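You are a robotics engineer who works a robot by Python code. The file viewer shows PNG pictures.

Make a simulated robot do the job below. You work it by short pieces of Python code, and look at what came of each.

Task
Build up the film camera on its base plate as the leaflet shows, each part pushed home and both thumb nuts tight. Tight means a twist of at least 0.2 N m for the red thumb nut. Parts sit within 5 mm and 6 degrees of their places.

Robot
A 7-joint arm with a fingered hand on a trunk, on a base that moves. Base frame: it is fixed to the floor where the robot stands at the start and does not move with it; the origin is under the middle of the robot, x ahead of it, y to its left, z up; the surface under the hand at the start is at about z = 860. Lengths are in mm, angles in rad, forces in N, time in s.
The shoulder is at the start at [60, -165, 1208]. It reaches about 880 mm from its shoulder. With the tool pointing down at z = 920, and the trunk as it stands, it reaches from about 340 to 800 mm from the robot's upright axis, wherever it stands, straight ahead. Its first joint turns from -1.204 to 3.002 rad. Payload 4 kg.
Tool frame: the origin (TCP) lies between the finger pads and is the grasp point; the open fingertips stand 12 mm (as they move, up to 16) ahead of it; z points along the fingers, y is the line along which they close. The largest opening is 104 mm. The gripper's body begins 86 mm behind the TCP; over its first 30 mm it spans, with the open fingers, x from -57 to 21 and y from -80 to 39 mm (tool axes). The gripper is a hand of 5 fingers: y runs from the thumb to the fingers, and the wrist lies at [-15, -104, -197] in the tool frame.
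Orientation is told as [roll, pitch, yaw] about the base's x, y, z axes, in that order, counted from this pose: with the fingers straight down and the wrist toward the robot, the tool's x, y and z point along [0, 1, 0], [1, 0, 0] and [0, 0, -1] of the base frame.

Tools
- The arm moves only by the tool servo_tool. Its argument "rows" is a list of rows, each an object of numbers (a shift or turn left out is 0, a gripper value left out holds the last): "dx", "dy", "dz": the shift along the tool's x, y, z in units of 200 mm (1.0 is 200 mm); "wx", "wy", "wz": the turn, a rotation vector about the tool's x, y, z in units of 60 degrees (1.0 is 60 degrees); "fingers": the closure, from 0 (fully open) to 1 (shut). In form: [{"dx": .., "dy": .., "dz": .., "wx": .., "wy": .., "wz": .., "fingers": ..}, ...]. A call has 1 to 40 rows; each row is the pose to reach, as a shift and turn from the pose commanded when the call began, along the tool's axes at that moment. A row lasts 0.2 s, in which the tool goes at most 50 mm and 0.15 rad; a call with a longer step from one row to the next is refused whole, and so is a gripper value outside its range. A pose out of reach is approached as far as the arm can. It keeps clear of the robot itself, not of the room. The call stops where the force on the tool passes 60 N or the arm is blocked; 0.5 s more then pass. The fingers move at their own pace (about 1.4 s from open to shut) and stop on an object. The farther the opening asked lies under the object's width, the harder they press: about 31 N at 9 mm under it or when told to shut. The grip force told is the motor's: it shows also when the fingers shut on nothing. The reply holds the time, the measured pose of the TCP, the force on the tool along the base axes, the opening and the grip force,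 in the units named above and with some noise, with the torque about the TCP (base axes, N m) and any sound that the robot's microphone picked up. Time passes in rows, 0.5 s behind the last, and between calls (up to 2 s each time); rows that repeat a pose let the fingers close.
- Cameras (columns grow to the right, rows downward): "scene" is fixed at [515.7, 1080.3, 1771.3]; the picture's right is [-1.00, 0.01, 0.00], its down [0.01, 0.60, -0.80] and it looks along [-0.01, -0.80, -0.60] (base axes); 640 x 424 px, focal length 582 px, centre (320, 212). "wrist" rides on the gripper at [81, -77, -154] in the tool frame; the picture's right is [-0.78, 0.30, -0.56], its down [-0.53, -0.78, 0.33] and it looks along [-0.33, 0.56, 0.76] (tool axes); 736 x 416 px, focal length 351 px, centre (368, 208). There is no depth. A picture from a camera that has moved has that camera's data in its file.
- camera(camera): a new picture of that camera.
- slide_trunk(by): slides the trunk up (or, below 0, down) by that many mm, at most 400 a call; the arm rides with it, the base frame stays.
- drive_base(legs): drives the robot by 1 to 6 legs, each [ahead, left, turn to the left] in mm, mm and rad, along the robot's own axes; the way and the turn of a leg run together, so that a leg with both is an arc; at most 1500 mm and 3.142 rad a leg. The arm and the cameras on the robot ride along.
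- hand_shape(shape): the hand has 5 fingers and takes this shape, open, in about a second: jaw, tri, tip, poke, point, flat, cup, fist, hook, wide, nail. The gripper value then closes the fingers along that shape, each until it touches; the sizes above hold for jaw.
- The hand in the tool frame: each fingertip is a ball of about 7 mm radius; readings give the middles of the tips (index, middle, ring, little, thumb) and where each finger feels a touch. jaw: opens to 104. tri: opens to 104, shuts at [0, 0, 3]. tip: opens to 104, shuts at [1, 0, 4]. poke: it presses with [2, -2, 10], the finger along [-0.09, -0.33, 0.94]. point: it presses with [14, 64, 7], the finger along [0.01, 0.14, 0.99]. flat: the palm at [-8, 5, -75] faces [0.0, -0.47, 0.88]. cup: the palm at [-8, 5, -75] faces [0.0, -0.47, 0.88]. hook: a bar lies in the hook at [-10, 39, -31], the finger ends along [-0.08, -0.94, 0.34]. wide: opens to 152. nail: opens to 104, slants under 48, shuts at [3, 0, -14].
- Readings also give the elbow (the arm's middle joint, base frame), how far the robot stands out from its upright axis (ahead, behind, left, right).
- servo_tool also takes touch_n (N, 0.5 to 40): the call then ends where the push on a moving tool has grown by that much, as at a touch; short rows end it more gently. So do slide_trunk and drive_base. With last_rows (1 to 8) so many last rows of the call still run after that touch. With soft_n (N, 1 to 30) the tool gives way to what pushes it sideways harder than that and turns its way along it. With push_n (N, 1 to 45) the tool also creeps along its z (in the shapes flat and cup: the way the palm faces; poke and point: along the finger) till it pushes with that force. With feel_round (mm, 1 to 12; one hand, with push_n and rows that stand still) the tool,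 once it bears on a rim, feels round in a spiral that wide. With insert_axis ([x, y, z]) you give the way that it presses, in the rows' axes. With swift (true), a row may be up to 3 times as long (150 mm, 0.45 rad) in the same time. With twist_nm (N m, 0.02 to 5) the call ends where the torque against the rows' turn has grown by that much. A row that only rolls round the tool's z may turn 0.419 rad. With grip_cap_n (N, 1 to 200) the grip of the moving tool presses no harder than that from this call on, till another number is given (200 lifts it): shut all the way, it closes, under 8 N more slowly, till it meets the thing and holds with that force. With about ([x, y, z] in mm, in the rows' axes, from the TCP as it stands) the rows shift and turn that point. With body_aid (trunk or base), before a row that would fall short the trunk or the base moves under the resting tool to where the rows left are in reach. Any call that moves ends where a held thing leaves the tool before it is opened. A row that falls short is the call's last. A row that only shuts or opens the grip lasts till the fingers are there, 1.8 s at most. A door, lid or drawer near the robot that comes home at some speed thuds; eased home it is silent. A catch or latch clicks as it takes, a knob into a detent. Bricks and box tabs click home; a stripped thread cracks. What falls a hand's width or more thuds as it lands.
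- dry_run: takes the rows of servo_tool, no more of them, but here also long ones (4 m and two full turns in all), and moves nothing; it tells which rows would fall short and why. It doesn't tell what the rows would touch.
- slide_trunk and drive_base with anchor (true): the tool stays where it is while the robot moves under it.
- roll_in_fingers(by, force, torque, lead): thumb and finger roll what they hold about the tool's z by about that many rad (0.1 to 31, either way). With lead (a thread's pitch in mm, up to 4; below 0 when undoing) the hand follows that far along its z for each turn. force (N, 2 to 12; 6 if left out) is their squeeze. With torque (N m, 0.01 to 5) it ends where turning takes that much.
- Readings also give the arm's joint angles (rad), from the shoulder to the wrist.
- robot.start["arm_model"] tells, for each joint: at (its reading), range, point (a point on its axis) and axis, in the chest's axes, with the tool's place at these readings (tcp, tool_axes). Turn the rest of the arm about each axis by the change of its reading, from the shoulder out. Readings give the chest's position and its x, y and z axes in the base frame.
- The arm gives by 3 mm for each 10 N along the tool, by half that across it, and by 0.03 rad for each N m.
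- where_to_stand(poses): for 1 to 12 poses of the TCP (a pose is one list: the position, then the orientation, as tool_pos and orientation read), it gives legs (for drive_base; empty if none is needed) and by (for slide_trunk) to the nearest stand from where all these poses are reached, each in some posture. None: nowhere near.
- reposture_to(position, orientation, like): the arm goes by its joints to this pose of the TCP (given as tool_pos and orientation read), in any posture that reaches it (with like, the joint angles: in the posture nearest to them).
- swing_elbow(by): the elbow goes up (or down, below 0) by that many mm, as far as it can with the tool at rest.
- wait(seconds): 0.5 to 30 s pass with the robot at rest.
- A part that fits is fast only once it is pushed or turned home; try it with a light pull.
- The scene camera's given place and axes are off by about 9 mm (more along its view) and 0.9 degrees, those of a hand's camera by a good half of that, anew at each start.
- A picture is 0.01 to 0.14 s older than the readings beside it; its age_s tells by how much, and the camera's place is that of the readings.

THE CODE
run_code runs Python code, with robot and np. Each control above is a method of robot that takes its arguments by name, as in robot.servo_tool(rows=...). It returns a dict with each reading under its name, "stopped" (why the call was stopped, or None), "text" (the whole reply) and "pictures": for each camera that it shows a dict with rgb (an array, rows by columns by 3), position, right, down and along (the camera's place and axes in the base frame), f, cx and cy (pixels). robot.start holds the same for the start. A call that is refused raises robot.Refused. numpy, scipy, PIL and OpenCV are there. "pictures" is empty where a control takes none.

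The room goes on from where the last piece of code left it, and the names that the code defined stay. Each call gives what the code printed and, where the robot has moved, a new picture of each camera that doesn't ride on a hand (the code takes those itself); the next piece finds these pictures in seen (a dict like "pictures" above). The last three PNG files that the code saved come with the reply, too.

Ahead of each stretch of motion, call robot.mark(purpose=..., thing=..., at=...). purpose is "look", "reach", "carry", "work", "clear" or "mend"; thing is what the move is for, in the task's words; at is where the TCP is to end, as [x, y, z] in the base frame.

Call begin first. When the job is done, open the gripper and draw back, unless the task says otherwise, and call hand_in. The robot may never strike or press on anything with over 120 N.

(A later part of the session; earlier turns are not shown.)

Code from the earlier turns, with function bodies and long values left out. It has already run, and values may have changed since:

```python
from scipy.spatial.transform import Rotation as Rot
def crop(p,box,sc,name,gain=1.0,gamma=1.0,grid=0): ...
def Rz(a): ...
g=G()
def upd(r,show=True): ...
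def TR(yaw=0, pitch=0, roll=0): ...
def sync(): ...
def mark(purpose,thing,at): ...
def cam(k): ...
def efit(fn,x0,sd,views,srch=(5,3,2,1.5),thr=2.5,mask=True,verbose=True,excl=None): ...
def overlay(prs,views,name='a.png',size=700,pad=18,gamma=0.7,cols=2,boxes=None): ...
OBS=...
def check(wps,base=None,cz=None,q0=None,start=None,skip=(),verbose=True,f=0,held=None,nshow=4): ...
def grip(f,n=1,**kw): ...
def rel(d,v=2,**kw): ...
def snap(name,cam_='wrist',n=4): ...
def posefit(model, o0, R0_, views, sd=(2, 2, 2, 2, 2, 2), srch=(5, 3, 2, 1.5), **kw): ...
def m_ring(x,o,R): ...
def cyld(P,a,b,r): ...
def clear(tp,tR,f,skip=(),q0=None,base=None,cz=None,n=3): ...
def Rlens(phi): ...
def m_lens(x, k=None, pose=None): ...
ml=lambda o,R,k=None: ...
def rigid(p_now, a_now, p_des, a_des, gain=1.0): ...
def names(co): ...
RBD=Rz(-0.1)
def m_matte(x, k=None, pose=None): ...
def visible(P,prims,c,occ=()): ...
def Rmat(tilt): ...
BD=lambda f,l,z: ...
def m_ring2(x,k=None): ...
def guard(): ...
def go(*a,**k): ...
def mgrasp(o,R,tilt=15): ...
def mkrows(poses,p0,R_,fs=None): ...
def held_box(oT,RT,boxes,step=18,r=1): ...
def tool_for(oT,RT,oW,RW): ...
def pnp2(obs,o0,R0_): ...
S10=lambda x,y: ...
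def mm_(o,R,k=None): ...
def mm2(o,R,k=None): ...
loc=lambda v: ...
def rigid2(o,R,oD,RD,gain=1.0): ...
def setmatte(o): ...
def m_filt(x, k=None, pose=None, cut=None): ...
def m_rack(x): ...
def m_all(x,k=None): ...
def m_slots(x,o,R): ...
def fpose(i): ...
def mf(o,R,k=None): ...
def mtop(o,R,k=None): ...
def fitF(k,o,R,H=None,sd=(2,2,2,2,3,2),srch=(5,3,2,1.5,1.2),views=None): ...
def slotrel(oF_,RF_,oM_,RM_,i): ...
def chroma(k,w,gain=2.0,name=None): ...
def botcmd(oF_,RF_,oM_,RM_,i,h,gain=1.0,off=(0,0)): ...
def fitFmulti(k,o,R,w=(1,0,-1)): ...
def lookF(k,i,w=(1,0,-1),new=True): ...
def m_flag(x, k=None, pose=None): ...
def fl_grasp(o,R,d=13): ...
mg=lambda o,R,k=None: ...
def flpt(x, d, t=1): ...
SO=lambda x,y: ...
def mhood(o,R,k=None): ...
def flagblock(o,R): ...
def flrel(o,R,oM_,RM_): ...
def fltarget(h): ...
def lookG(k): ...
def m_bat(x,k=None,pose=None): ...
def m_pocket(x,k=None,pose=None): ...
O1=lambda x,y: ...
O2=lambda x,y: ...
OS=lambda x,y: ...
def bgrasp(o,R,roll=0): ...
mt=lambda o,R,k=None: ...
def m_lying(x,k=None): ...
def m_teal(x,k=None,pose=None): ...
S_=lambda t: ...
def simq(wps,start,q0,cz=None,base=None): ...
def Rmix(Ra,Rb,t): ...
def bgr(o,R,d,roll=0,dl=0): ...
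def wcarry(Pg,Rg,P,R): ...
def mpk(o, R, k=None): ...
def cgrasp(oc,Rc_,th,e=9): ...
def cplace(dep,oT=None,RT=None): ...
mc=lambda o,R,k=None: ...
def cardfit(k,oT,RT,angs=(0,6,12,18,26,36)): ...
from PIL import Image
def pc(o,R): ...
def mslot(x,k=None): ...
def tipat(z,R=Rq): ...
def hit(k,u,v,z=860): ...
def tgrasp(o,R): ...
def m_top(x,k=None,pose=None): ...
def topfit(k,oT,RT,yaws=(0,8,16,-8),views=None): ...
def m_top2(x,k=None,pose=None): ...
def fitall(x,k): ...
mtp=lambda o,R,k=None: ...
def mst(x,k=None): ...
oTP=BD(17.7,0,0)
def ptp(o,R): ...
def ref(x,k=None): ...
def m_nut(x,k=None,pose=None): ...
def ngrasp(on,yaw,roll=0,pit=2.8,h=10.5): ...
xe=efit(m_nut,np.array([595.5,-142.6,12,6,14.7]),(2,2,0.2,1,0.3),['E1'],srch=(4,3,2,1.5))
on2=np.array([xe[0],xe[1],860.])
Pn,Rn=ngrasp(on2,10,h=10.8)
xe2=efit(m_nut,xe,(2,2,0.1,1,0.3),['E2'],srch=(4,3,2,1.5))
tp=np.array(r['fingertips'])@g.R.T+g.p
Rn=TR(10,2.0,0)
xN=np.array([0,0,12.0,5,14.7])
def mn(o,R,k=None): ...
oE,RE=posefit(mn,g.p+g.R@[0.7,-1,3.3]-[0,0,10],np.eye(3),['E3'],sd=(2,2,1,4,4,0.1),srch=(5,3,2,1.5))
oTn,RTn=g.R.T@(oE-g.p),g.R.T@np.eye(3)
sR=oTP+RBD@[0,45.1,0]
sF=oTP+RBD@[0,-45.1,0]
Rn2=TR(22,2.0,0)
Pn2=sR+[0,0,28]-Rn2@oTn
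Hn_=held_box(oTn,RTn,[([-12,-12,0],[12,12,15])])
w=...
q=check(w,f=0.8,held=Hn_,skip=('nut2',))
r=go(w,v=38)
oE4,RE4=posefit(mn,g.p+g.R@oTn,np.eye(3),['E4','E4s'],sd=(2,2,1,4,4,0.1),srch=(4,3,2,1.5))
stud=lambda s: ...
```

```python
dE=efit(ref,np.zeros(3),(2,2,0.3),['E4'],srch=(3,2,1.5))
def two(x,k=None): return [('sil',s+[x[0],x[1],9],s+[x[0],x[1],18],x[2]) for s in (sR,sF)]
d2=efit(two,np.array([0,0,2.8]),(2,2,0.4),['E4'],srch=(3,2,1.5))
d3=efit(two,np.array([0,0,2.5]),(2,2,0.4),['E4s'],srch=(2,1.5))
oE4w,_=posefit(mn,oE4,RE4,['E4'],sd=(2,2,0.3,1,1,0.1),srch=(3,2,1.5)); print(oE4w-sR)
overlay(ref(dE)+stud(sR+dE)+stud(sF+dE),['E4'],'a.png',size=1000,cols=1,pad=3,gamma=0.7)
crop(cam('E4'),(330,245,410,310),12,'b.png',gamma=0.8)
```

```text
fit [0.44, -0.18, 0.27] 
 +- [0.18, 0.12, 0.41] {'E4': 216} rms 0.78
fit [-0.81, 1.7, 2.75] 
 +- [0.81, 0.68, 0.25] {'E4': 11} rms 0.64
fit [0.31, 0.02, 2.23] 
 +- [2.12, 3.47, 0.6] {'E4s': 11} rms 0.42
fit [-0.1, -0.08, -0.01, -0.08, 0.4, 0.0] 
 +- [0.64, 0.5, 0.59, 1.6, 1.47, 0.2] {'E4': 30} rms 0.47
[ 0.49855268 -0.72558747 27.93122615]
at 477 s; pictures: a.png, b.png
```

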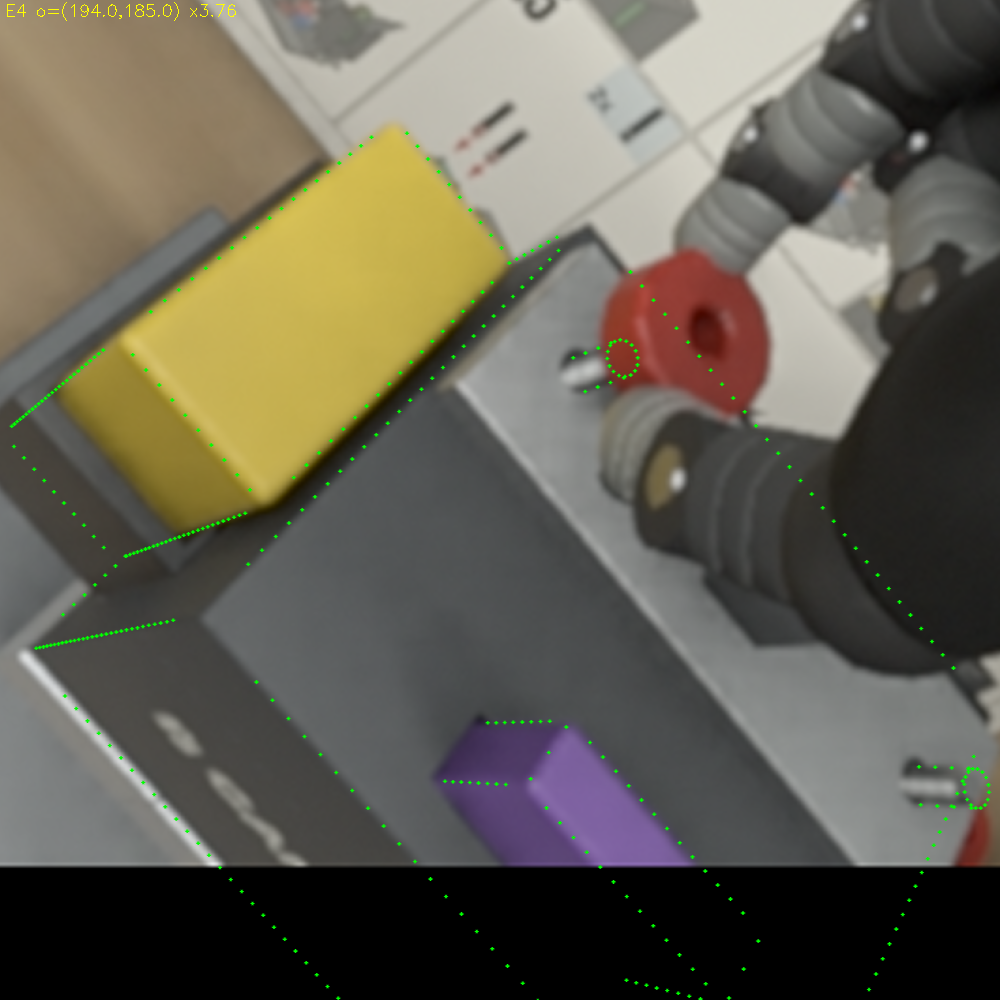

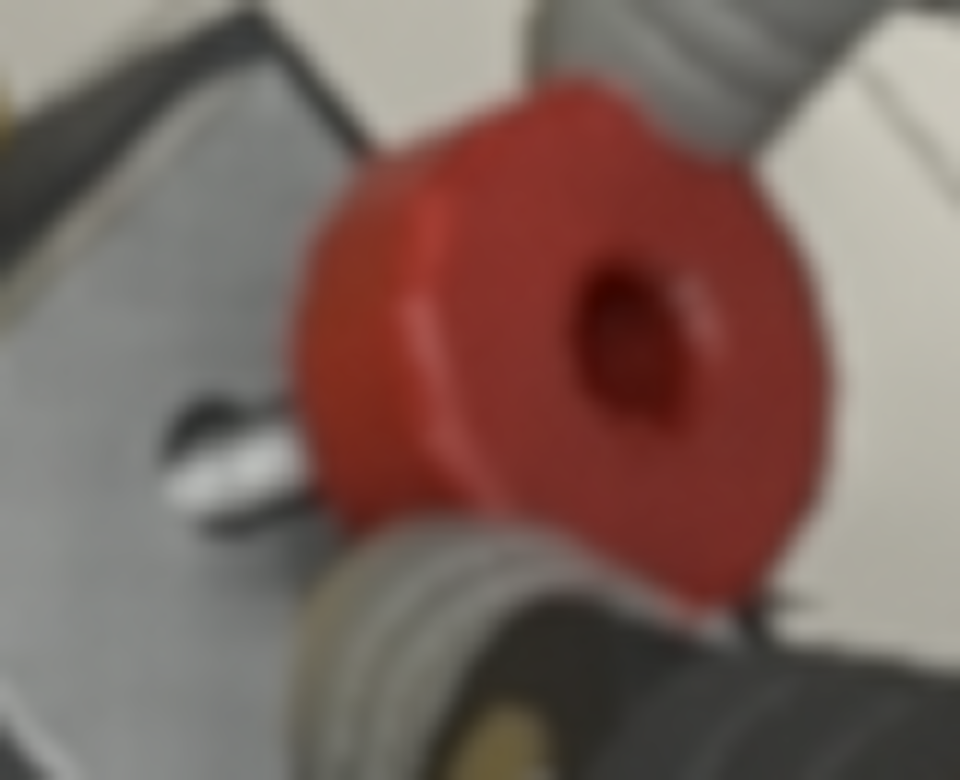

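```python
oTn=g.R.T@(oE4-g.p)
p0=g.cp.copy()
r=go([(p0+[-0.2,0.9,-3],g.cR),(p0+[-0.2,0.9,-22],g.cR)],v=2,rnd=1,ease=False,touch_n=3)
print(r['fingertips'], g.p+g.R@oTn-sR)
snap('E5'); snap('E5s','scene',8)
oE5,RE5=posefit(mn,g.p+g.R@oTn,np.eye(3),['E5','E5s'],sd=(2,2,1,4,4,0.1),srch=(4,3,2,1.5))
print(g.R.T@(oE5-g.p),oE5-sR,RE5[:,2])
overlay(mn(oE5,RE5)+stud(sR),['E5','E5s'],'a.png',size=700,cols=2,pad=15,gamma=0.7)
```

```text
t 479.2 p [ 516.1  432.6 1072.2] rpy [ 0.  -2.1 21.6] F [-1.6 -0.6 -0.4] T [-0.02  0.02  0.03] open 18.8 grip 7.0 | stop: stopped in row 7: the force on the tool changed by as much as was asked; the commanded pose now lies on the row's line, as far along as the tool got
    touch: [[0.0, 12.2, 4.2], -, -, -, [0.9, -11.2, 3.4]] | joints allow a turn about the tool's z of: [1.92, -3.142] | stops so far: 1 | stopped in row 7: the force on the tool changed by as much as was asked; the commanded pose now lies on the row's line, as far along as the tool got
[[1.0, 16.1, 4.3], [-8.1, -1.7, -59.3], [-25.1, -5.0, -65.5], [-36.7, -6.1, -71.7], [1.6, -16.9, 3.2]] [ 1.34191939  2.69296986 18.13486944]
fit [0.51, -2.73, -1.46, -1.97, -2.25, -0.0] 
 +- [0.86, 0.74, 0.81, 2.52, 2.35, 0.2] {'E5': 31, 'E5s': 58} rms 0.60
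[-2.54667328 -0.17997671 15.63316428] [ 1.85182414 -0.03942129 16.67569511] [-0.039241    0.03440812  0.99863718]
at 479 s; pictures: scene, a.png
```

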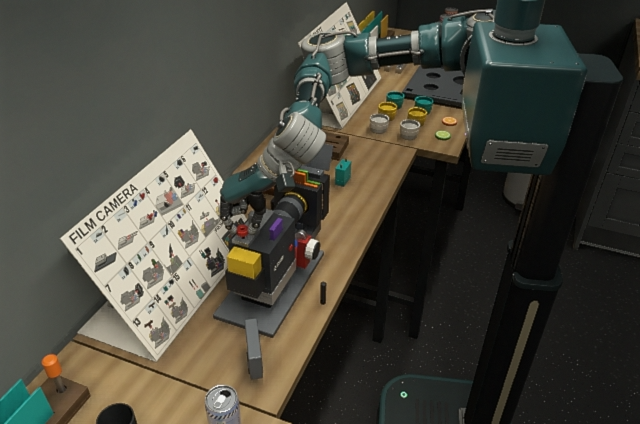

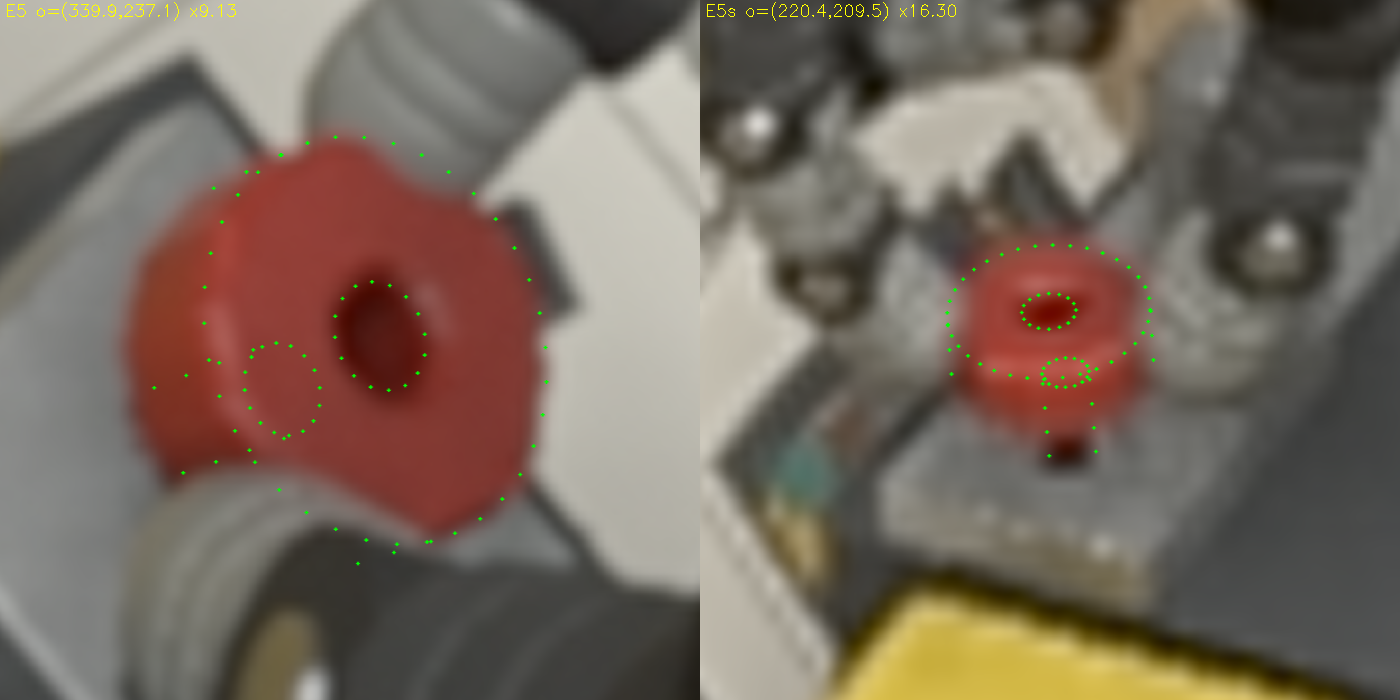

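```python
r=rel([-0.8,-1.6,-7],v=1.4,touch_n=4)
print(g.p+g.R@oTn-sR)
snap('E6'); snap('E6s','scene',8)
oE6,RE6=posefit(mn,g.p+g.R@oTn,np.eye(3),['E6','E6s'],sd=(1,1,1,2,2,0.1),srch=(4,3,2,1.5))
print(g.R.T@(oE6-g.p),oE6-sR,RE6[:,2])
overlay(mn(oE6,RE6)+stud(sR),['E6','E6s'],'a.png',size=700,cols=2,pad=15,gamma=0.7)
```

```text
t 480.8 p [ 515.2  430.6 1066.6] rpy [ 0.  -2.2 21.7] F [-1.   1.   0.5] T [-0.06  0.04 -0.01] open 18.7 grip 7.1 | stop: None
    touch: [[0.7, 12.2, 4.3], -, -, -, [0.8, -12.0, 3.3]] | joints allow a turn about the tool's z of: [1.92, -3.142] | stops so far: 1
    tips [1.0, 16.1, 4.3] [1.6, -16.9, 3.2] [[0.7, 12.2, 4.3], None, None, None, [0.8, -12.0, 3.3]]
[ 0.45336239  0.70012754 12.53580796]
fit [0.54, -1.14, -1.33, -0.39, -1.31, 0.0] 
 +- [0.79, 0.61, 0.78, 2.06, 1.95, 0.2] {'E6': 30, 'E6s': 58} rms 0.62
[-1.0733299   0.43691123 15.52703494] [ 0.99320382 -0.4353128  11.20559019] [-0.0229272   0.00678731  0.9997141 ]
at 481 s; pictures: scene, a.png
```

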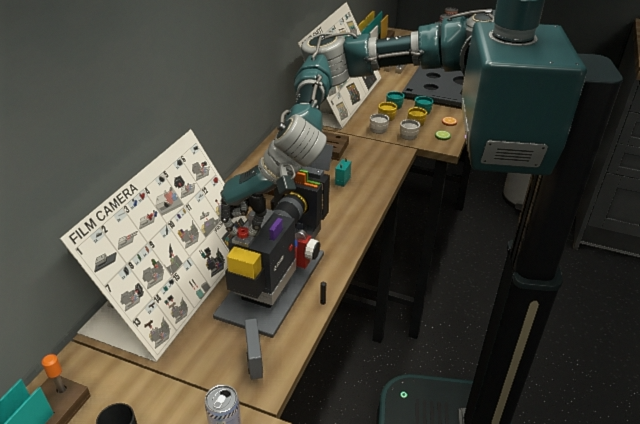

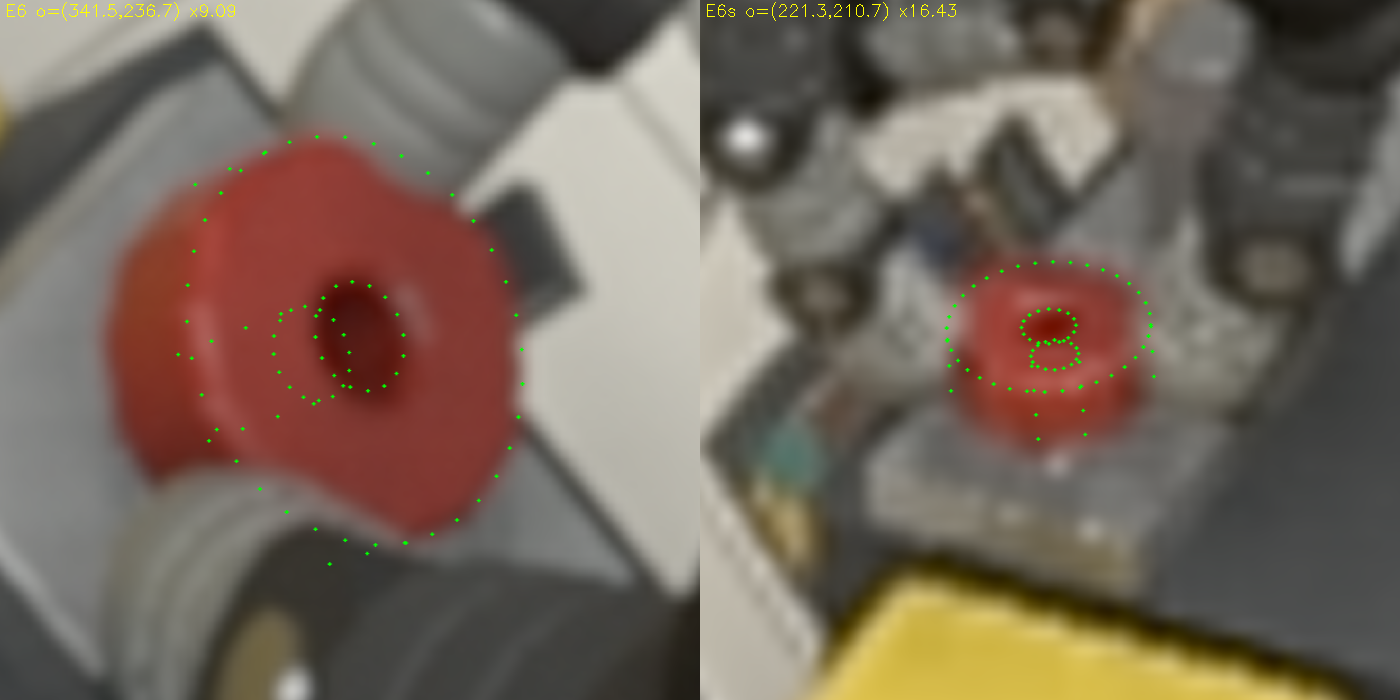

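```python
r=rel([-0.3,0.2,-6],v=1.2,touch_n=3.5)
print(g.p+g.R@oTn-sR)
snap('E7'); snap('E7s','scene',8)
oE7,RE7=posefit(mn,g.p+g.R@oTn,np.eye(3),['E7','E7s'],sd=(1,1,1,2,2,0.1),srch=(4,3,2,1.5))
print(g.R.T@(oE7-g.p),oE7-sR,RE7[:,2])
overlay(mn(oE7,RE7)+stud(sR),['E7','E7s'],'a.png',size=700,cols=2,pad=15,gamma=0.7)
```

```text
t 482.0 p [ 515.   431.1 1066.6] rpy [-0.  -1.7 21.7] F [-0.4  1.   2.3] T [-0.01 -0.02  0.04] open 15.8 grip 6.9 | stop: stopped in row 4: the force on the tool changed by as much as was asked; the commanded pose now lies on the row's line, as far along as the tool got
    touch: [[-0.7, 12.1, 3.1], -, -, -, [1.5, -12.5, 2.9]] | joints allow a turn about the tool's z of: [1.92, -3.142] | stops so far: 1 | stopped in row 4: the force on the tool changed by as much as was asked; the commanded pose now lies on the row's line, as far along as the tool got
    tips [-0.2, 15.5, 3.9] [0.3, -17.3, 3.4] [[-0.7, 12.1, 3.1], None, None, None, [1.5, -12.5, 2.9]]
[ 0.15637466  1.11902966 12.52869657]
fit [0.67, -1.52, -1.31, -0.67, -0.69, -0.0] 
 +- [0.8, 0.72, 0.8, 2.24, 2.25, 0.2] {'E7': 30, 'E7s': 58} rms 0.69
[-1.47691947  0.42397544 15.50092089] [ 0.82156282 -0.40098123 11.22358867] [-0.01209573  0.0116243   0.99985927]
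at 482 s; pictures: scene, a.png
```

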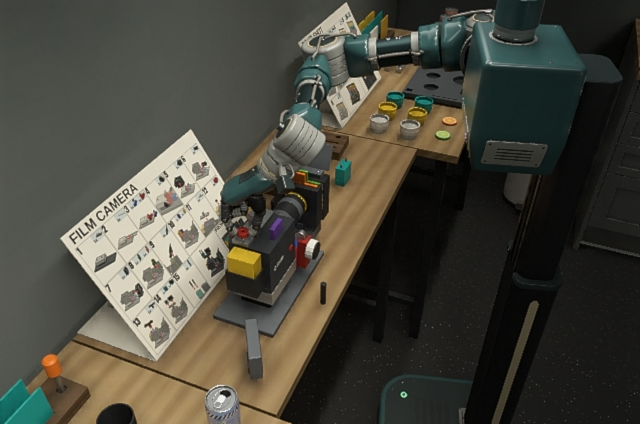

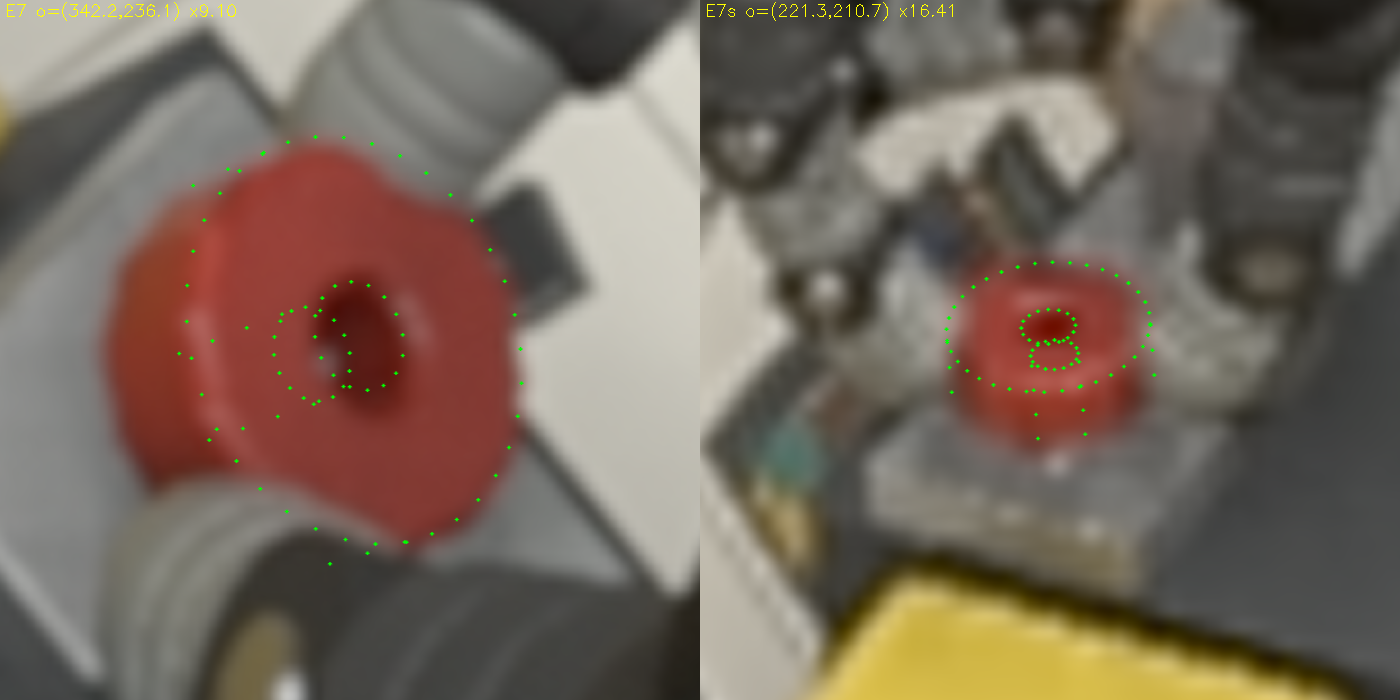

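```python
mark('work','thumb nut',g.cp+[0,0,-4])
r=upd(robot.roll_in_fingers(by=6.3,force=7,torque=0.3,lead=1.5)); sync()
print(r['text'])
snap('E8'); snap('E8s','scene',8)
def nutz(k,s,z0):
    o,R=posefit(mn,s+[0.6,-0.2,z0],np.eye(3),[k,k+'s'],sd=(0.7,0.7,3,0.5,0.5,0.1),srch=(4,3,2,1.5)); print('nut',(o-s).round(2)); return o,R
oE8,RE8=nutz('E8',sR,10)
overlay(mn(oE8,RE8)+stud(sR),['E8','E8s'],'a.png',size=700,cols=2,pad=15,gamma=0.7)
```

```text
t 502.5 p [ 514.4  430.1 1064.6] rpy [ 0.  -1.7 21.6] F [ 0.3  0.7 -0.1] T [-0.01 -0.02 -0.02] open 19.9 grip 0.1 | stop: None
    stops so far: 1 | fingers rolled: 6.37 | strokes: 10
t: 502.5
tool_pos: [640.2, 199.4, 1064.6]
orientation: [0.0, -0.03, -0.018]
force: [0.5, 0.5, -0.1]
ft_torque: [-0.02, -0.01, -0.02]
opening: 19.9
grasp_force: 0.1
shape: tip
fingertips: [[6.9, 18.2, 4.9], [-8.1, -2.5, -51.7], [-25.4, -4.6, -59.4], [-36.2, -7.7, -65.5], [-7.4, -19.9, 4.1]]
joint angles: [1.36, 0.129, -1.616, 1.721, 0.675, -1.485, 1.527]
elbow: [475.4, -126.8, 1276.9]
trunk travel left (down, up): [-844.0, 66.0]
robot x, y, heading: [111.6, 108.4, -0.133]
stands out: [557.0, 240.0, 240.0, 241.0]
chest position: [113.6, 110.5, 1348.4]
chest axes: [[0.9911, -0.1331, -0.0029], [0.1331, 0.9911, 0.0007], [0.0028, -0.0011, 1.0]]
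stops so far: 1
fingers rolled: 6.37
strokes: 10
fit [0.06, -0.86, -1.34, -0.07, -0.27, 0.0] 
 +- [0.62, 0.41, 0.79, 0.88, 0.84, 0.2] {'E8': 45, 'E8s': 58} rms 0.59
nut [ 0.66 -1.06  8.66]
at 503 s; pictures: scene, a.png
```

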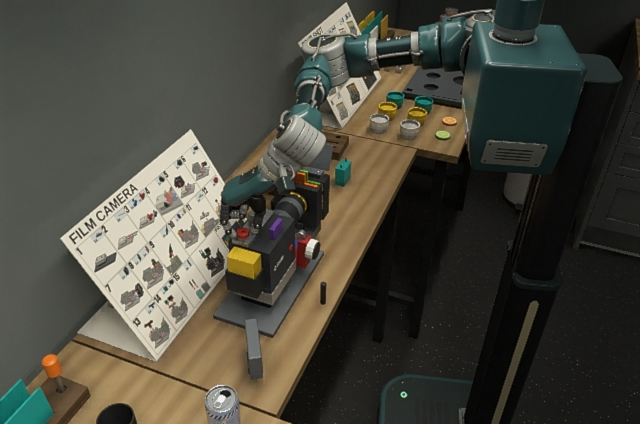

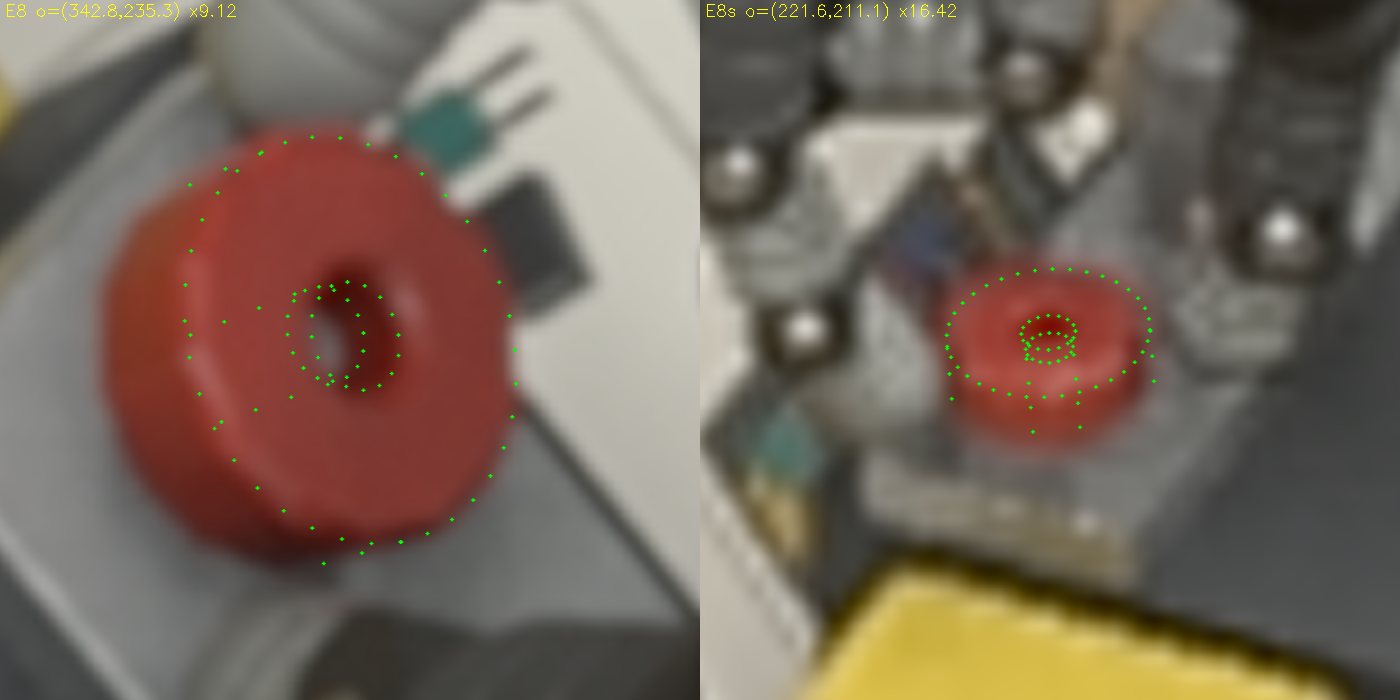

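```python
r=upd(robot.roll_in_fingers(by=12.5,force=8,torque=0.3,lead=1.5)); sync()
print(r['text'])
snap('E9'); snap('E9s','scene',8)
oE9,RE9=nutz('E9',sR,8)
overlay(mn(oE9,RE9)+stud(sR),['E9','E9s'],'a.png',size=700,cols=2,pad=15,gamma=0.7)
```

```text
t 586.3 p [ 509.2  441.5 1061.9] rpy [-0.2 -1.9 42.9] F [0.3 0.6 0.2] T [-0.03 -0.03  0.02] open 40.2 grip 0.0 | stop: it turns too hard, or the strokes slip, at about 0.22 N m
    stops so far: 1 | fingers rolled: 12.27 | strokes: 17 | stopped: it turns too hard, or the strokes slip, at about 0.22 N m
t: 586.3
tool_pos: [639.8, 211.9, 1061.9]
orientation: [-0.003, -0.034, 0.355]
force: [0.5, 0.4, 0.2]
ft_torque: [-0.04, -0.02, 0.02]
opening: 40.2
grasp_force: 0.0
shape: tip
fingertips: [[0.2, 26.1, 4.4], [-9.1, -4.1, -46.7], [-24.9, -6.4, -55.9], [-36.0, -8.1, -62.4], [0.5, -27.9, 2.2]]
joint angles: [1.321, 0.199, -1.569, 1.74, 0.703, -1.255, 1.155]
elbow: [466.7, -147.9, 1264.2]
trunk travel left (down, up): [-844.0, 66.0]
robot x, y, heading: [111.6, 108.4, -0.135]
stands out: [560.0, 240.0, 240.0, 264.0]
chest position: [114.6, 109.7, 1346.1]
chest axes: [[0.9911, -0.1332, -0.0029], [0.1332, 0.9911, 0.0012], [0.0027, -0.0016, 1.0]]
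stops so far: 1
fingers rolled: 12.27
strokes: 17
stopped: it turns too hard, or the strokes slip, at about 0.22 N m
fit [-0.53, 0.72, -1.13, -0.18, -0.16, 0.0] 
 +- [0.57, 0.29, 0.63, 0.92, 0.85, 0.2] {'E9': 38, 'E9s': 58} rms 0.63
nut [0.07 0.52 6.87]
at 586 s; pictures: scene, a.png
```

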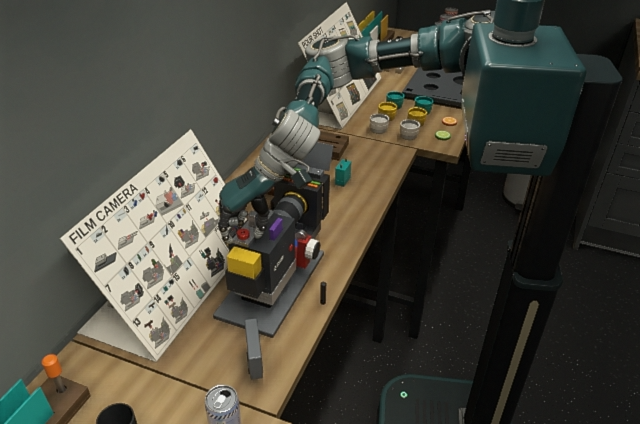

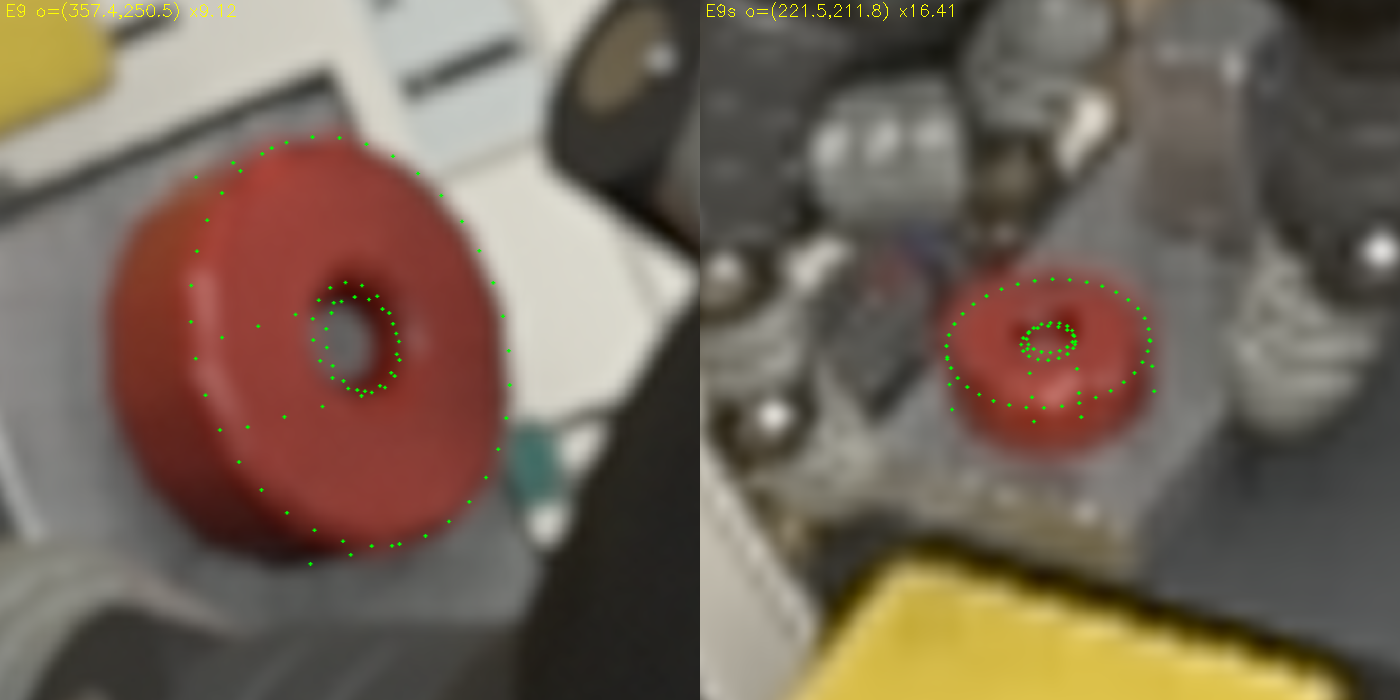

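```python
aR=sR+[0.3,0.2,0]
def nutpose(ax,yaw,h=18.0,pit=2.0):
    R=TR(yaw,pit,0); return ax+[0,0,h]-R@[0.6,-0.8,3.3],R
Pq,Rq=nutpose(aR,43)
mark('work','thumb nut',Pq)
r=go([(Pq,Rq)],v=4,touch_n=5)
snap('E10'); snap('E10s','scene',4); oE10,_=nutz('E10',sR,7.5)
tp=np.array(r['fingertips'])@g.R.T+g.p; print(((tp-oE10)@Rz(43)).round(1)[[0,4]])
```

```text
t 587.7 p [ 517.3  430.1 1061.6] rpy [-0.1 -2.1 42.7] F [-0.9 -0.   0.9] T [ 0.01 -0.01  0.01] open 40.2 grip 0.0 | stop: None
    joints allow a turn about the tool's z of: [2.269, -2.793] | stops so far: 1
fit [-0.42, 0.79, 0.77, -0.16, -0.15, -0.0] 
 +- [0.55, 0.25, 0.62, 0.87, 0.8, 0.2] {'E10': 57, 'E10s': 58} rms 0.61
nut [0.18 0.59 8.27]
[[ 26.8  -1.7  10. ]
 [-27.2  -1.1  10.2]]
at 588 s; pictures: scene
```

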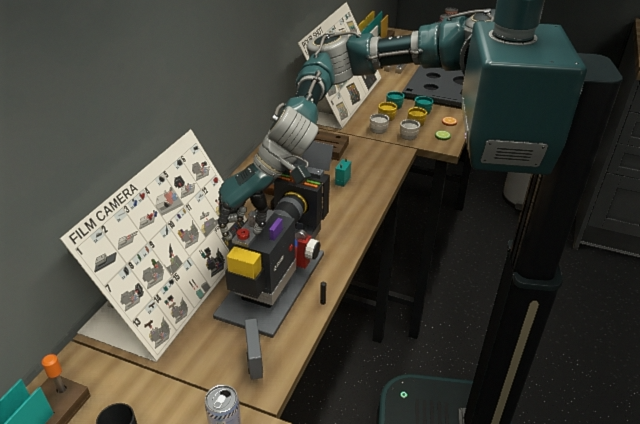

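```python
r=go([(g.cp+Rz(43)@[0,1.1,0],g.cR)],v=3,ease=False,nmin=1)
r=grip(1.0,n=2,grip_cap_n=28); print(r['fingertips'])
snap('E11')
def twist(ax,deg,step=2.5,**kw):
    n=max(1,int(round(abs(deg)/step))); p0,R0_=g.cp.copy(),g.cR.copy(); rows=[]
    for i in range(1,n+1):
        Rr=Rz(-deg*i/n); p=ax+Rr@(p0-ax); d=R0_.T@(p-p0); wv=Rot.from_matrix(R0_.T@Rr@R0_).as_rotvec(degrees=True)
        rows.append(dict(dx=d[0]/200,dy=d[1]/200,dz=d[2]/200,wx=wv[0]/60,wy=wv[1]/60,wz=wv[2]/60))
    r=upd(robot.servo_tool(rows=rows,**kw))
    if r['stopped']: sync()
    else: g.cp,g.cR=ax+Rz(-deg)@(p0-ax),Rz(-deg)@R0_
    Ta=g.T+np.cross((g.p-ax)/1000,g.F); print('   tips',r['fingertips'][0],r['fingertips'][4],'torque about stud',Ta[2].round(3)); return r
aR=sR+[0.2,0.6,0]
r=twist(aR,25,twist_nm=0.3)
snap('E12')
a=cam('E11')['rgb'][215:335,320:440]; b=cam('E12')['rgb'][215:335,320:440]
Image.fromarray((255*(np.hstack([a,b])/255.)**0.7).astype(np.uint8)).resize((240*6,120*6),Image.BICUBIC).save('a.png')
```

```text
t 588.3 p [ 517.2  430.6 1061.1] rpy [-0.1 -2.1 42.7] F [-0.1  0.2 -0.1] T [ 0.01 -0.04 -0.02] open 40.2 grip 0.0 | stop: None
    joints allow a turn about the tool's z of: [2.269, -2.793] | stops so far: 1
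t 590.9 p [ 516.5  431.2 1060.9] rpy [-0.1 -1.8 42.7] F [-1.  -0.5 -0.1] T [-0.01 -0.03  0.05] open 14.7 grip 28.1 | stop: None
    mean force: [-0.1, -0.06, 0.25] | touch: [[-0.5, 11.0, 3.5], -, -, -, [0.4, -12.1, 2.7]] | joints allow a turn about the tool's z of: [2.269, -2.793] | stops so far: 1
[[0.8, 14.3, 3.8], [-9.6, -2.4, -57.7], [-24.5, -5.9, -65.4], [-37.6, -5.9, -70.1], [-0.9, -16.8, 3.1]]
t 594.8 p [ 516.5  431.5 1061.4] rpy [-0.2 -1.6 18.3] F [ 0.  -2.7 -3. ] T [ 0.02 -0.03  0.3 ] open 13.7 grip 28.0 | stop: None
    touch: [[-0.3, 11.2, 3.9], -, -, -, [0.7, -13.0, 3.5]] | joints allow a turn about the tool's z of: [1.745, -3.142] | stops so far: 1
   tips [0.8, 14.3, 3.8] [-2.7, -16.9, 3.3] torque about stud 0.298
at 595 s; pictures: scene, a.png
```

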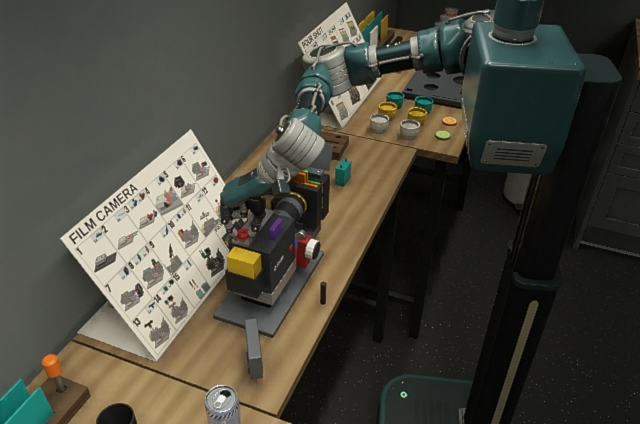

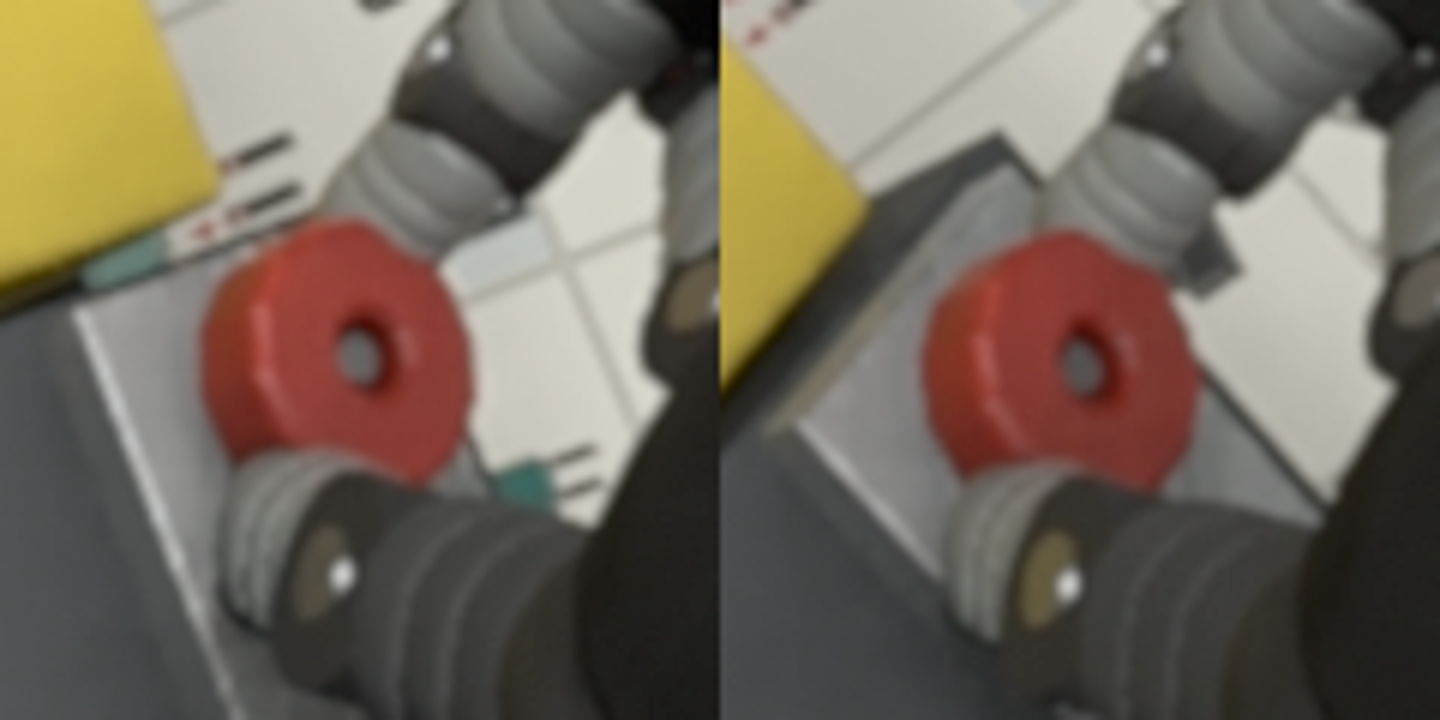

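```python
OBS.pop('nut2'); OBS['nutR']=([503,418,1048],[528,443,1063])
OBS['ant2']=([618.5,134,860],[629.5,145.5,919])
res=[]
for yaw in range(150,186,5):
    for roll in range(-32,-13,3):
      for pit in (-2,2,6):
        P,R=ngrasp([623.4,182.8,860],yaw,roll,pit,h=11)
        q,e,m,o=clear(P,R,0.66,skip=('nut1','table'),q0=[1.0,0.7,-1.3,1.0,2.0,-1.4,-2.3],n=2)
        if e<0.01: res.append((min(o[0][0][0],o[1][0][0]-5),yaw,roll,pit,float(m),q.round(2).tolist(),o))
for r_ in sorted(res,key=lambda a:-a[0])[:10]: print(r_)
```

```text
(13, 175, -23, -2, 0.24, [1.03, 0.39, -1.37, 0.7, 1.9, -1.53, -2.76], [[(13, 'ant2'), (19, 'leaflet')], [(18, 'leaflet'), (23, 'wall')]])
(12, 170, -23, 2, 0.27, [1.03, 0.37, -1.34, 0.62, 1.95, -1.56, -2.73], [[(13, 'ant2'), (16, 'leaflet')], [(17, 'wall'), (20, 'leaflet')]])
(12, 180, -29, -2, 0.06, [1.02, 0.37, -1.33, 0.62, 1.92, -1.58, -2.95], [[(13, 'ant2'), (20, 'leaflet')], [(17, 'wall'), (25, 'leaflet')]])
(12, 180, -26, -2, 0.1, [1.04, 0.36, -1.36, 0.63, 1.9, -1.58, -2.9], [[(14, 'ant2'), (20, 'leaflet')], [(17, 'wall'), (20, 'leaflet')]])
(11, 165, -20, 2, 0.4, [1.02, 0.4, -1.35, 0.68, 1.95, -1.51, -2.61], [[(11, 'ant2'), (12, 'leaflet')], [(18, 'leaflet'), (22, 'wall')]])
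(11, 170, -26, 2, 0.23, [1.01, 0.39, -1.32, 0.64, 1.97, -1.55, -2.77], [[(11, 'ant2'), (17, 'leaflet')], [(19, 'wall'), (26, 'leaflet')]])
(11, 170, -20, -2, 0.37, [1.03, 0.41, -1.37, 0.76, 1.89, -1.49, -2.63], [[(12, 'ant2'), (16, 'leaflet')], [(16, 'leaflet'), (28, 'wall')]])
(11, 175, -26, -2, 0.2, [1.02, 0.41, -1.34, 0.71, 1.92, -1.52, -2.81], [[(11, 'ant2'), (18, 'leaflet')], [(23, 'leaflet'), (24, 'wall')]])
(11, 180, -32, -2, 0.02, [0.96, 0.36, -1.14, 0.61, 1.78, -1.63, -2.98], [[(11, 'ant2'), (20, 'leaflet')], [(17, 'wall'), (26, 'ant2')]])
(10, 160, -20, 6, 0.42, [1.01, 0.38, -1.32, 0.61, 2.0, -1.53, -2.58], [[(10, 'ant2'), (10, 'leaflet')], [(17, 'wall'), (23, 'leaflet')]])
at 595 s; pictures: none, as the robot has not moved
```

```python
Pn,Rn=ngrasp([623.4,182.8,860],172,-23,1,h=11.3)
Hn=Pn+[-4,0,75]
w=[(g.cp+[0,0,50],g.cR),(np.array([560,340,1170]),TR(65,2,-5)),(np.array([605,215,1160]),TR(125,1,-15)),(Hn+[-6,2,110],TR(165,1,-22)),(Hn,Rn)]
q=check(w,f=0.66,skip=('nutR',),nshow=5); print(simq(w,(g.cp,g.cR),g.q))
q2=check([(Pn,Rn)],start=w[-1],q0=q,f=0.66,skip=('nut1',))
oTn1=Rn.T@(np.array([623.4,182.8,860])-Pn); RTn1=Rn.T
Pf,Rf=tool_for(oTn1,RTn1,sF+[0,0,28],Rz(-135))
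w2=[(Hn,Rn),(Hn+[-6,2,110],TR(165,1,-23)),(np.array([600,235,1150]),TR(120,1,-23)),(Pf+[18,-15,45],Rz(15)@Rf),(Pf,Rf)]
Hn1=held_box(oTn1,RTn1,[([-12,-12,0],[12,12,15])])
q3=check(w2,start=(Pn,Rn),q0=q2,f=0.8,skip=('nut1',),held=Hn1); print(simq(w2,(Pn,Rn),q2))
q4=check([(Pf+[0,0,-16],Rf),nutpose(sF,37,22)],start=(Pf,Rf),q0=q3,f=0.7,skip=('stud1',))
for y in (37,10,-10): print(clear(*nutpose(sF,y),0.6,skip=('stud1','top','body'),q0=q4))
go(w,f=0.66,dry=True)
```

```text
ik err 0.000 margin (0.42, 6) q [ 1.1   0.52 -1.33  0.94  1.97 -1.59 -2.55] elbow [ 463.  -74. 1217.]
    arm [('wall', 21, 16, 0.98), ('leaflet', 38, 22, 0.98), ('flag', 58, 22, 0.88), ('matte', 64, 22, 0.98), ('peg', 67, 22, 0.0)]
    hand [('stud2', 13, 52, 0.0), ('top', 13, 52, 0.0), ('matte', 15, 5, 0.88), ('flag', 17, 9, 0.88), ('card', 17, 52, 0.0)]
(array([ 1.10208655,  0.5202489 , -1.33692462,  0.94442298,  1.97178633,
       -1.58596443, -2.54660038]), {'err': np.float64(0.0), 'm': np.float64(0.41), 'j': 6, 'step': np.float64(0.2), 'q2': np.float64(0.8), 'q6': np.float64(0.98), 'n': 30})
ik err 0.000 margin (0.25, 7) q [ 1.03  0.37 -1.35  0.63  1.93 -1.56 -2.75] elbow [ 458.  -26. 1189.]
    arm [('wall', 17, 16, 0.8), ('leaflet', 19, 22, 0.8), ('ant2', 30, 22, 0.8), ('flag', 64, 22, 0.0)]
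    hand [('table', 3, 0, 0.8), ('ant2', 13, 58, 0.8), ('leaflet', 17, 39, 0.8), ('matte', 19, 5, 0.0)]
ik err 0.000 margin (0.25, 6) q [ 1.25  0.25 -1.51  1.94  0.51 -1.76  1.03] elbow [ 483.   20. 1246.]
    arm [('wall', 18, 16, 0.0), ('leaflet', 21, 22, 0.0), ('ant2', 40, 22, 0.0), ('flag', 57, 22, 0.14)]
    hand [('stud1', 13, 0, 0.97), ('table', 14, 0, 0.0), ('ant2', 14, 57, 0.0), ('peg', 16, 1, 0.97)]
    held [('table', 11, 0, 0.0), ('leaflet', 12, 4, 0.0), ('stud1', 13, 0, 0.97), ('top', 20, 0, 0.97)]
(array([ 1.2512201 ,  0.25488268, -1.51311395,  1.9407762 ,  0.51212395,
       -1.75235725,  1.03909563]), {'err': np.float64(0.0), 'm': np.float64(0.25), 'j': 7, 'step': np.float64(0.23), 'q2': np.float64(0.85), 'q6': np.float64(0.9), 'n': 28})
ik err 0.000 margin (0.27, 6) q [ 1.1   0.46 -1.35  2.    0.59 -1.4   1.08] elbow [ 466.  -55. 1214.]
    arm [('flag', 72, 9, 0.12), ('card', 74, 22, 0.12), ('peg', 75, 22, 0.12), ('top', 89, 22, 0.88)]
    hand [('top', 6, 52, 0.88), ('peg', 10, 2, 0.12), ('body', 12, 52, 0.75), ('ring', 19, 52, 0.88)]
(array([ 1.09401316,  0.46348554, -1.35504489,  2.0011614 ,  0.58367599,
       -1.39552208,  1.0777728 ]), np.float64(0.0), np.float64(0.51), [[(15, 'ring'), (16, 'peg'), (19, 'lens')], [(73, 'flag'), (81, 'peg'), (83, 'card')]])
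(array([ 1.06004776,  0.30905152, -1.34472021,  1.95081284,  0.43774053,
       -1.77063907,  1.47143054]), np.float64(0.0), np.float64(0.24), [[(17, 'ring'), (21, 'lens'), (24, 'card')], [(48, 'flag'), (74, 'card'), (76, 'peg')]])
(array([ 1.09628311,  0.19948873, -1.38000103,  1.84774223,  0.4626575 ,
       -1.98713   ,  1.77993402]), np.float64(0.0), np.float64(0.02), [[(15, 'card'), (22, 'ring'), (25, 'lens')], [(44, 'flag'), (68, 'card'), (70, 'peg')]])
28 rows: every row is in reach
fingertips at the last pose, as now bent (base frame): [[628.0, -62.0, 948.0], [636.0, -84.0, 1009.0], [644.0, -75.0, 1022.0], [650.0, -68.0, 1032.0], [656.0, -76.0, 950.0]]
at 595 s; pictures: scene
```

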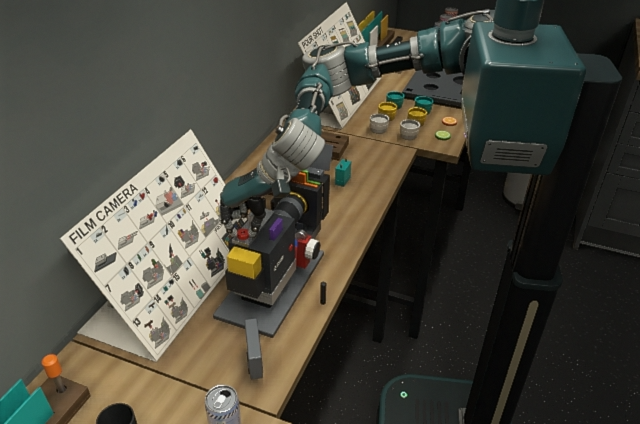

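```python
Hn=Pn+[-1,0,70]
w=[(g.cp+[0,0,50],g.cR),(np.array([560,340,1170]),TR(65,2,-5)),(np.array([612,215,1160]),TR(125,1,-15)),(Hn+[2,2,115],TR(165,1,-22)),(Hn,Rn)]
check(w,f=0.66,skip=('nutR',),nshow=5)
mark('clear','thumb nut',g.cp+[0,0,50])
r=grip(0.66,grip_cap_n=7)
mark('reach','thumb nut',Hn)
r=go(w,v=32,w=0.12)
snap('F10'); snap('F10s','scene',6)
xe=efit(m_nut,np.array([623.4,182.8,12,6,14.7]),(2,2,0.2,1,0.3),['F10'],srch=(4,3,2,1.5))
def m_ant(x,k=None,pose=None):
    f,l,r,h=x; o,R=(np.array([f,l,860.]),np.eye(3)) if pose is None else pose
    return [('sil',o+R[:,2]*14,o+R[:,2]*h,r),('circ',o+R[:,2]*h,R[:,2],r)]
overlay(m_nut(xe)+m_ant([624,139.7,6,58.5]),['F10'],'a.png',size=900,cols=1,pad=60,gamma=0.6); print(g.q,r['fingertips'])
```

```text
ik err 0.000 margin (0.4, 6) q [ 1.1   0.5  -1.33  0.91  1.96 -1.59 -2.57] elbow [ 464.  -68. 1215.]
    arm [('wall', 18, 16, 0.98), ('leaflet', 35, 22, 0.98), ('flag', 65, 22, 0.9), ('matte', 66, 22, 0.98), ('peg', 67, 22, 0.0)]
    hand [('stud2', 13, 52, 0.0), ('top', 13, 52, 0.0), ('card', 17, 52, 0.0), ('body', 19, 52, 0.0), ('leaflet', 19, 52, 0.98)]
t 596.3 p [ 516.9  432.8 1062.6] rpy [-0.4 -1.6 17.8] F [-0.5 -0.6 -0.4] T [-0.02  0.04  0.01] open 36.5 grip 0.1 | stop: None
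    mean force: [0.07, -0.64, -1.68] | joints allow a turn about the tool's z of: [1.745, -3.142] | stops so far: 1
t 602.6 p [620.3 185.3 948.2] rpy [-22.9  -1.  171.8] F [0.  0.7 0.4] T [-0.01 -0.   -0.01] open 36.5 grip 0.1 | stop: None
    joints allow a turn about the tool's z of: [1.92, -0.698] | stops so far: 1
fit [623.42, 183.89, 12.02, 6.0, 14.72] 
 +- [0.27, 0.54, 0.15, 2.0, 0.59] {'F10': 42} rms 0.45
[ 1.075  0.511 -1.274  0.956  1.915 -1.6   -2.519] [[-0.2, 25.1, 4.0], [-8.3, -4.2, -47.1], [-26.0, -6.9, -54.9], [-36.7, -8.3, -62.2], [0.1, -25.0, 2.9]]
at 603 s; pictures: scene, a.png
```

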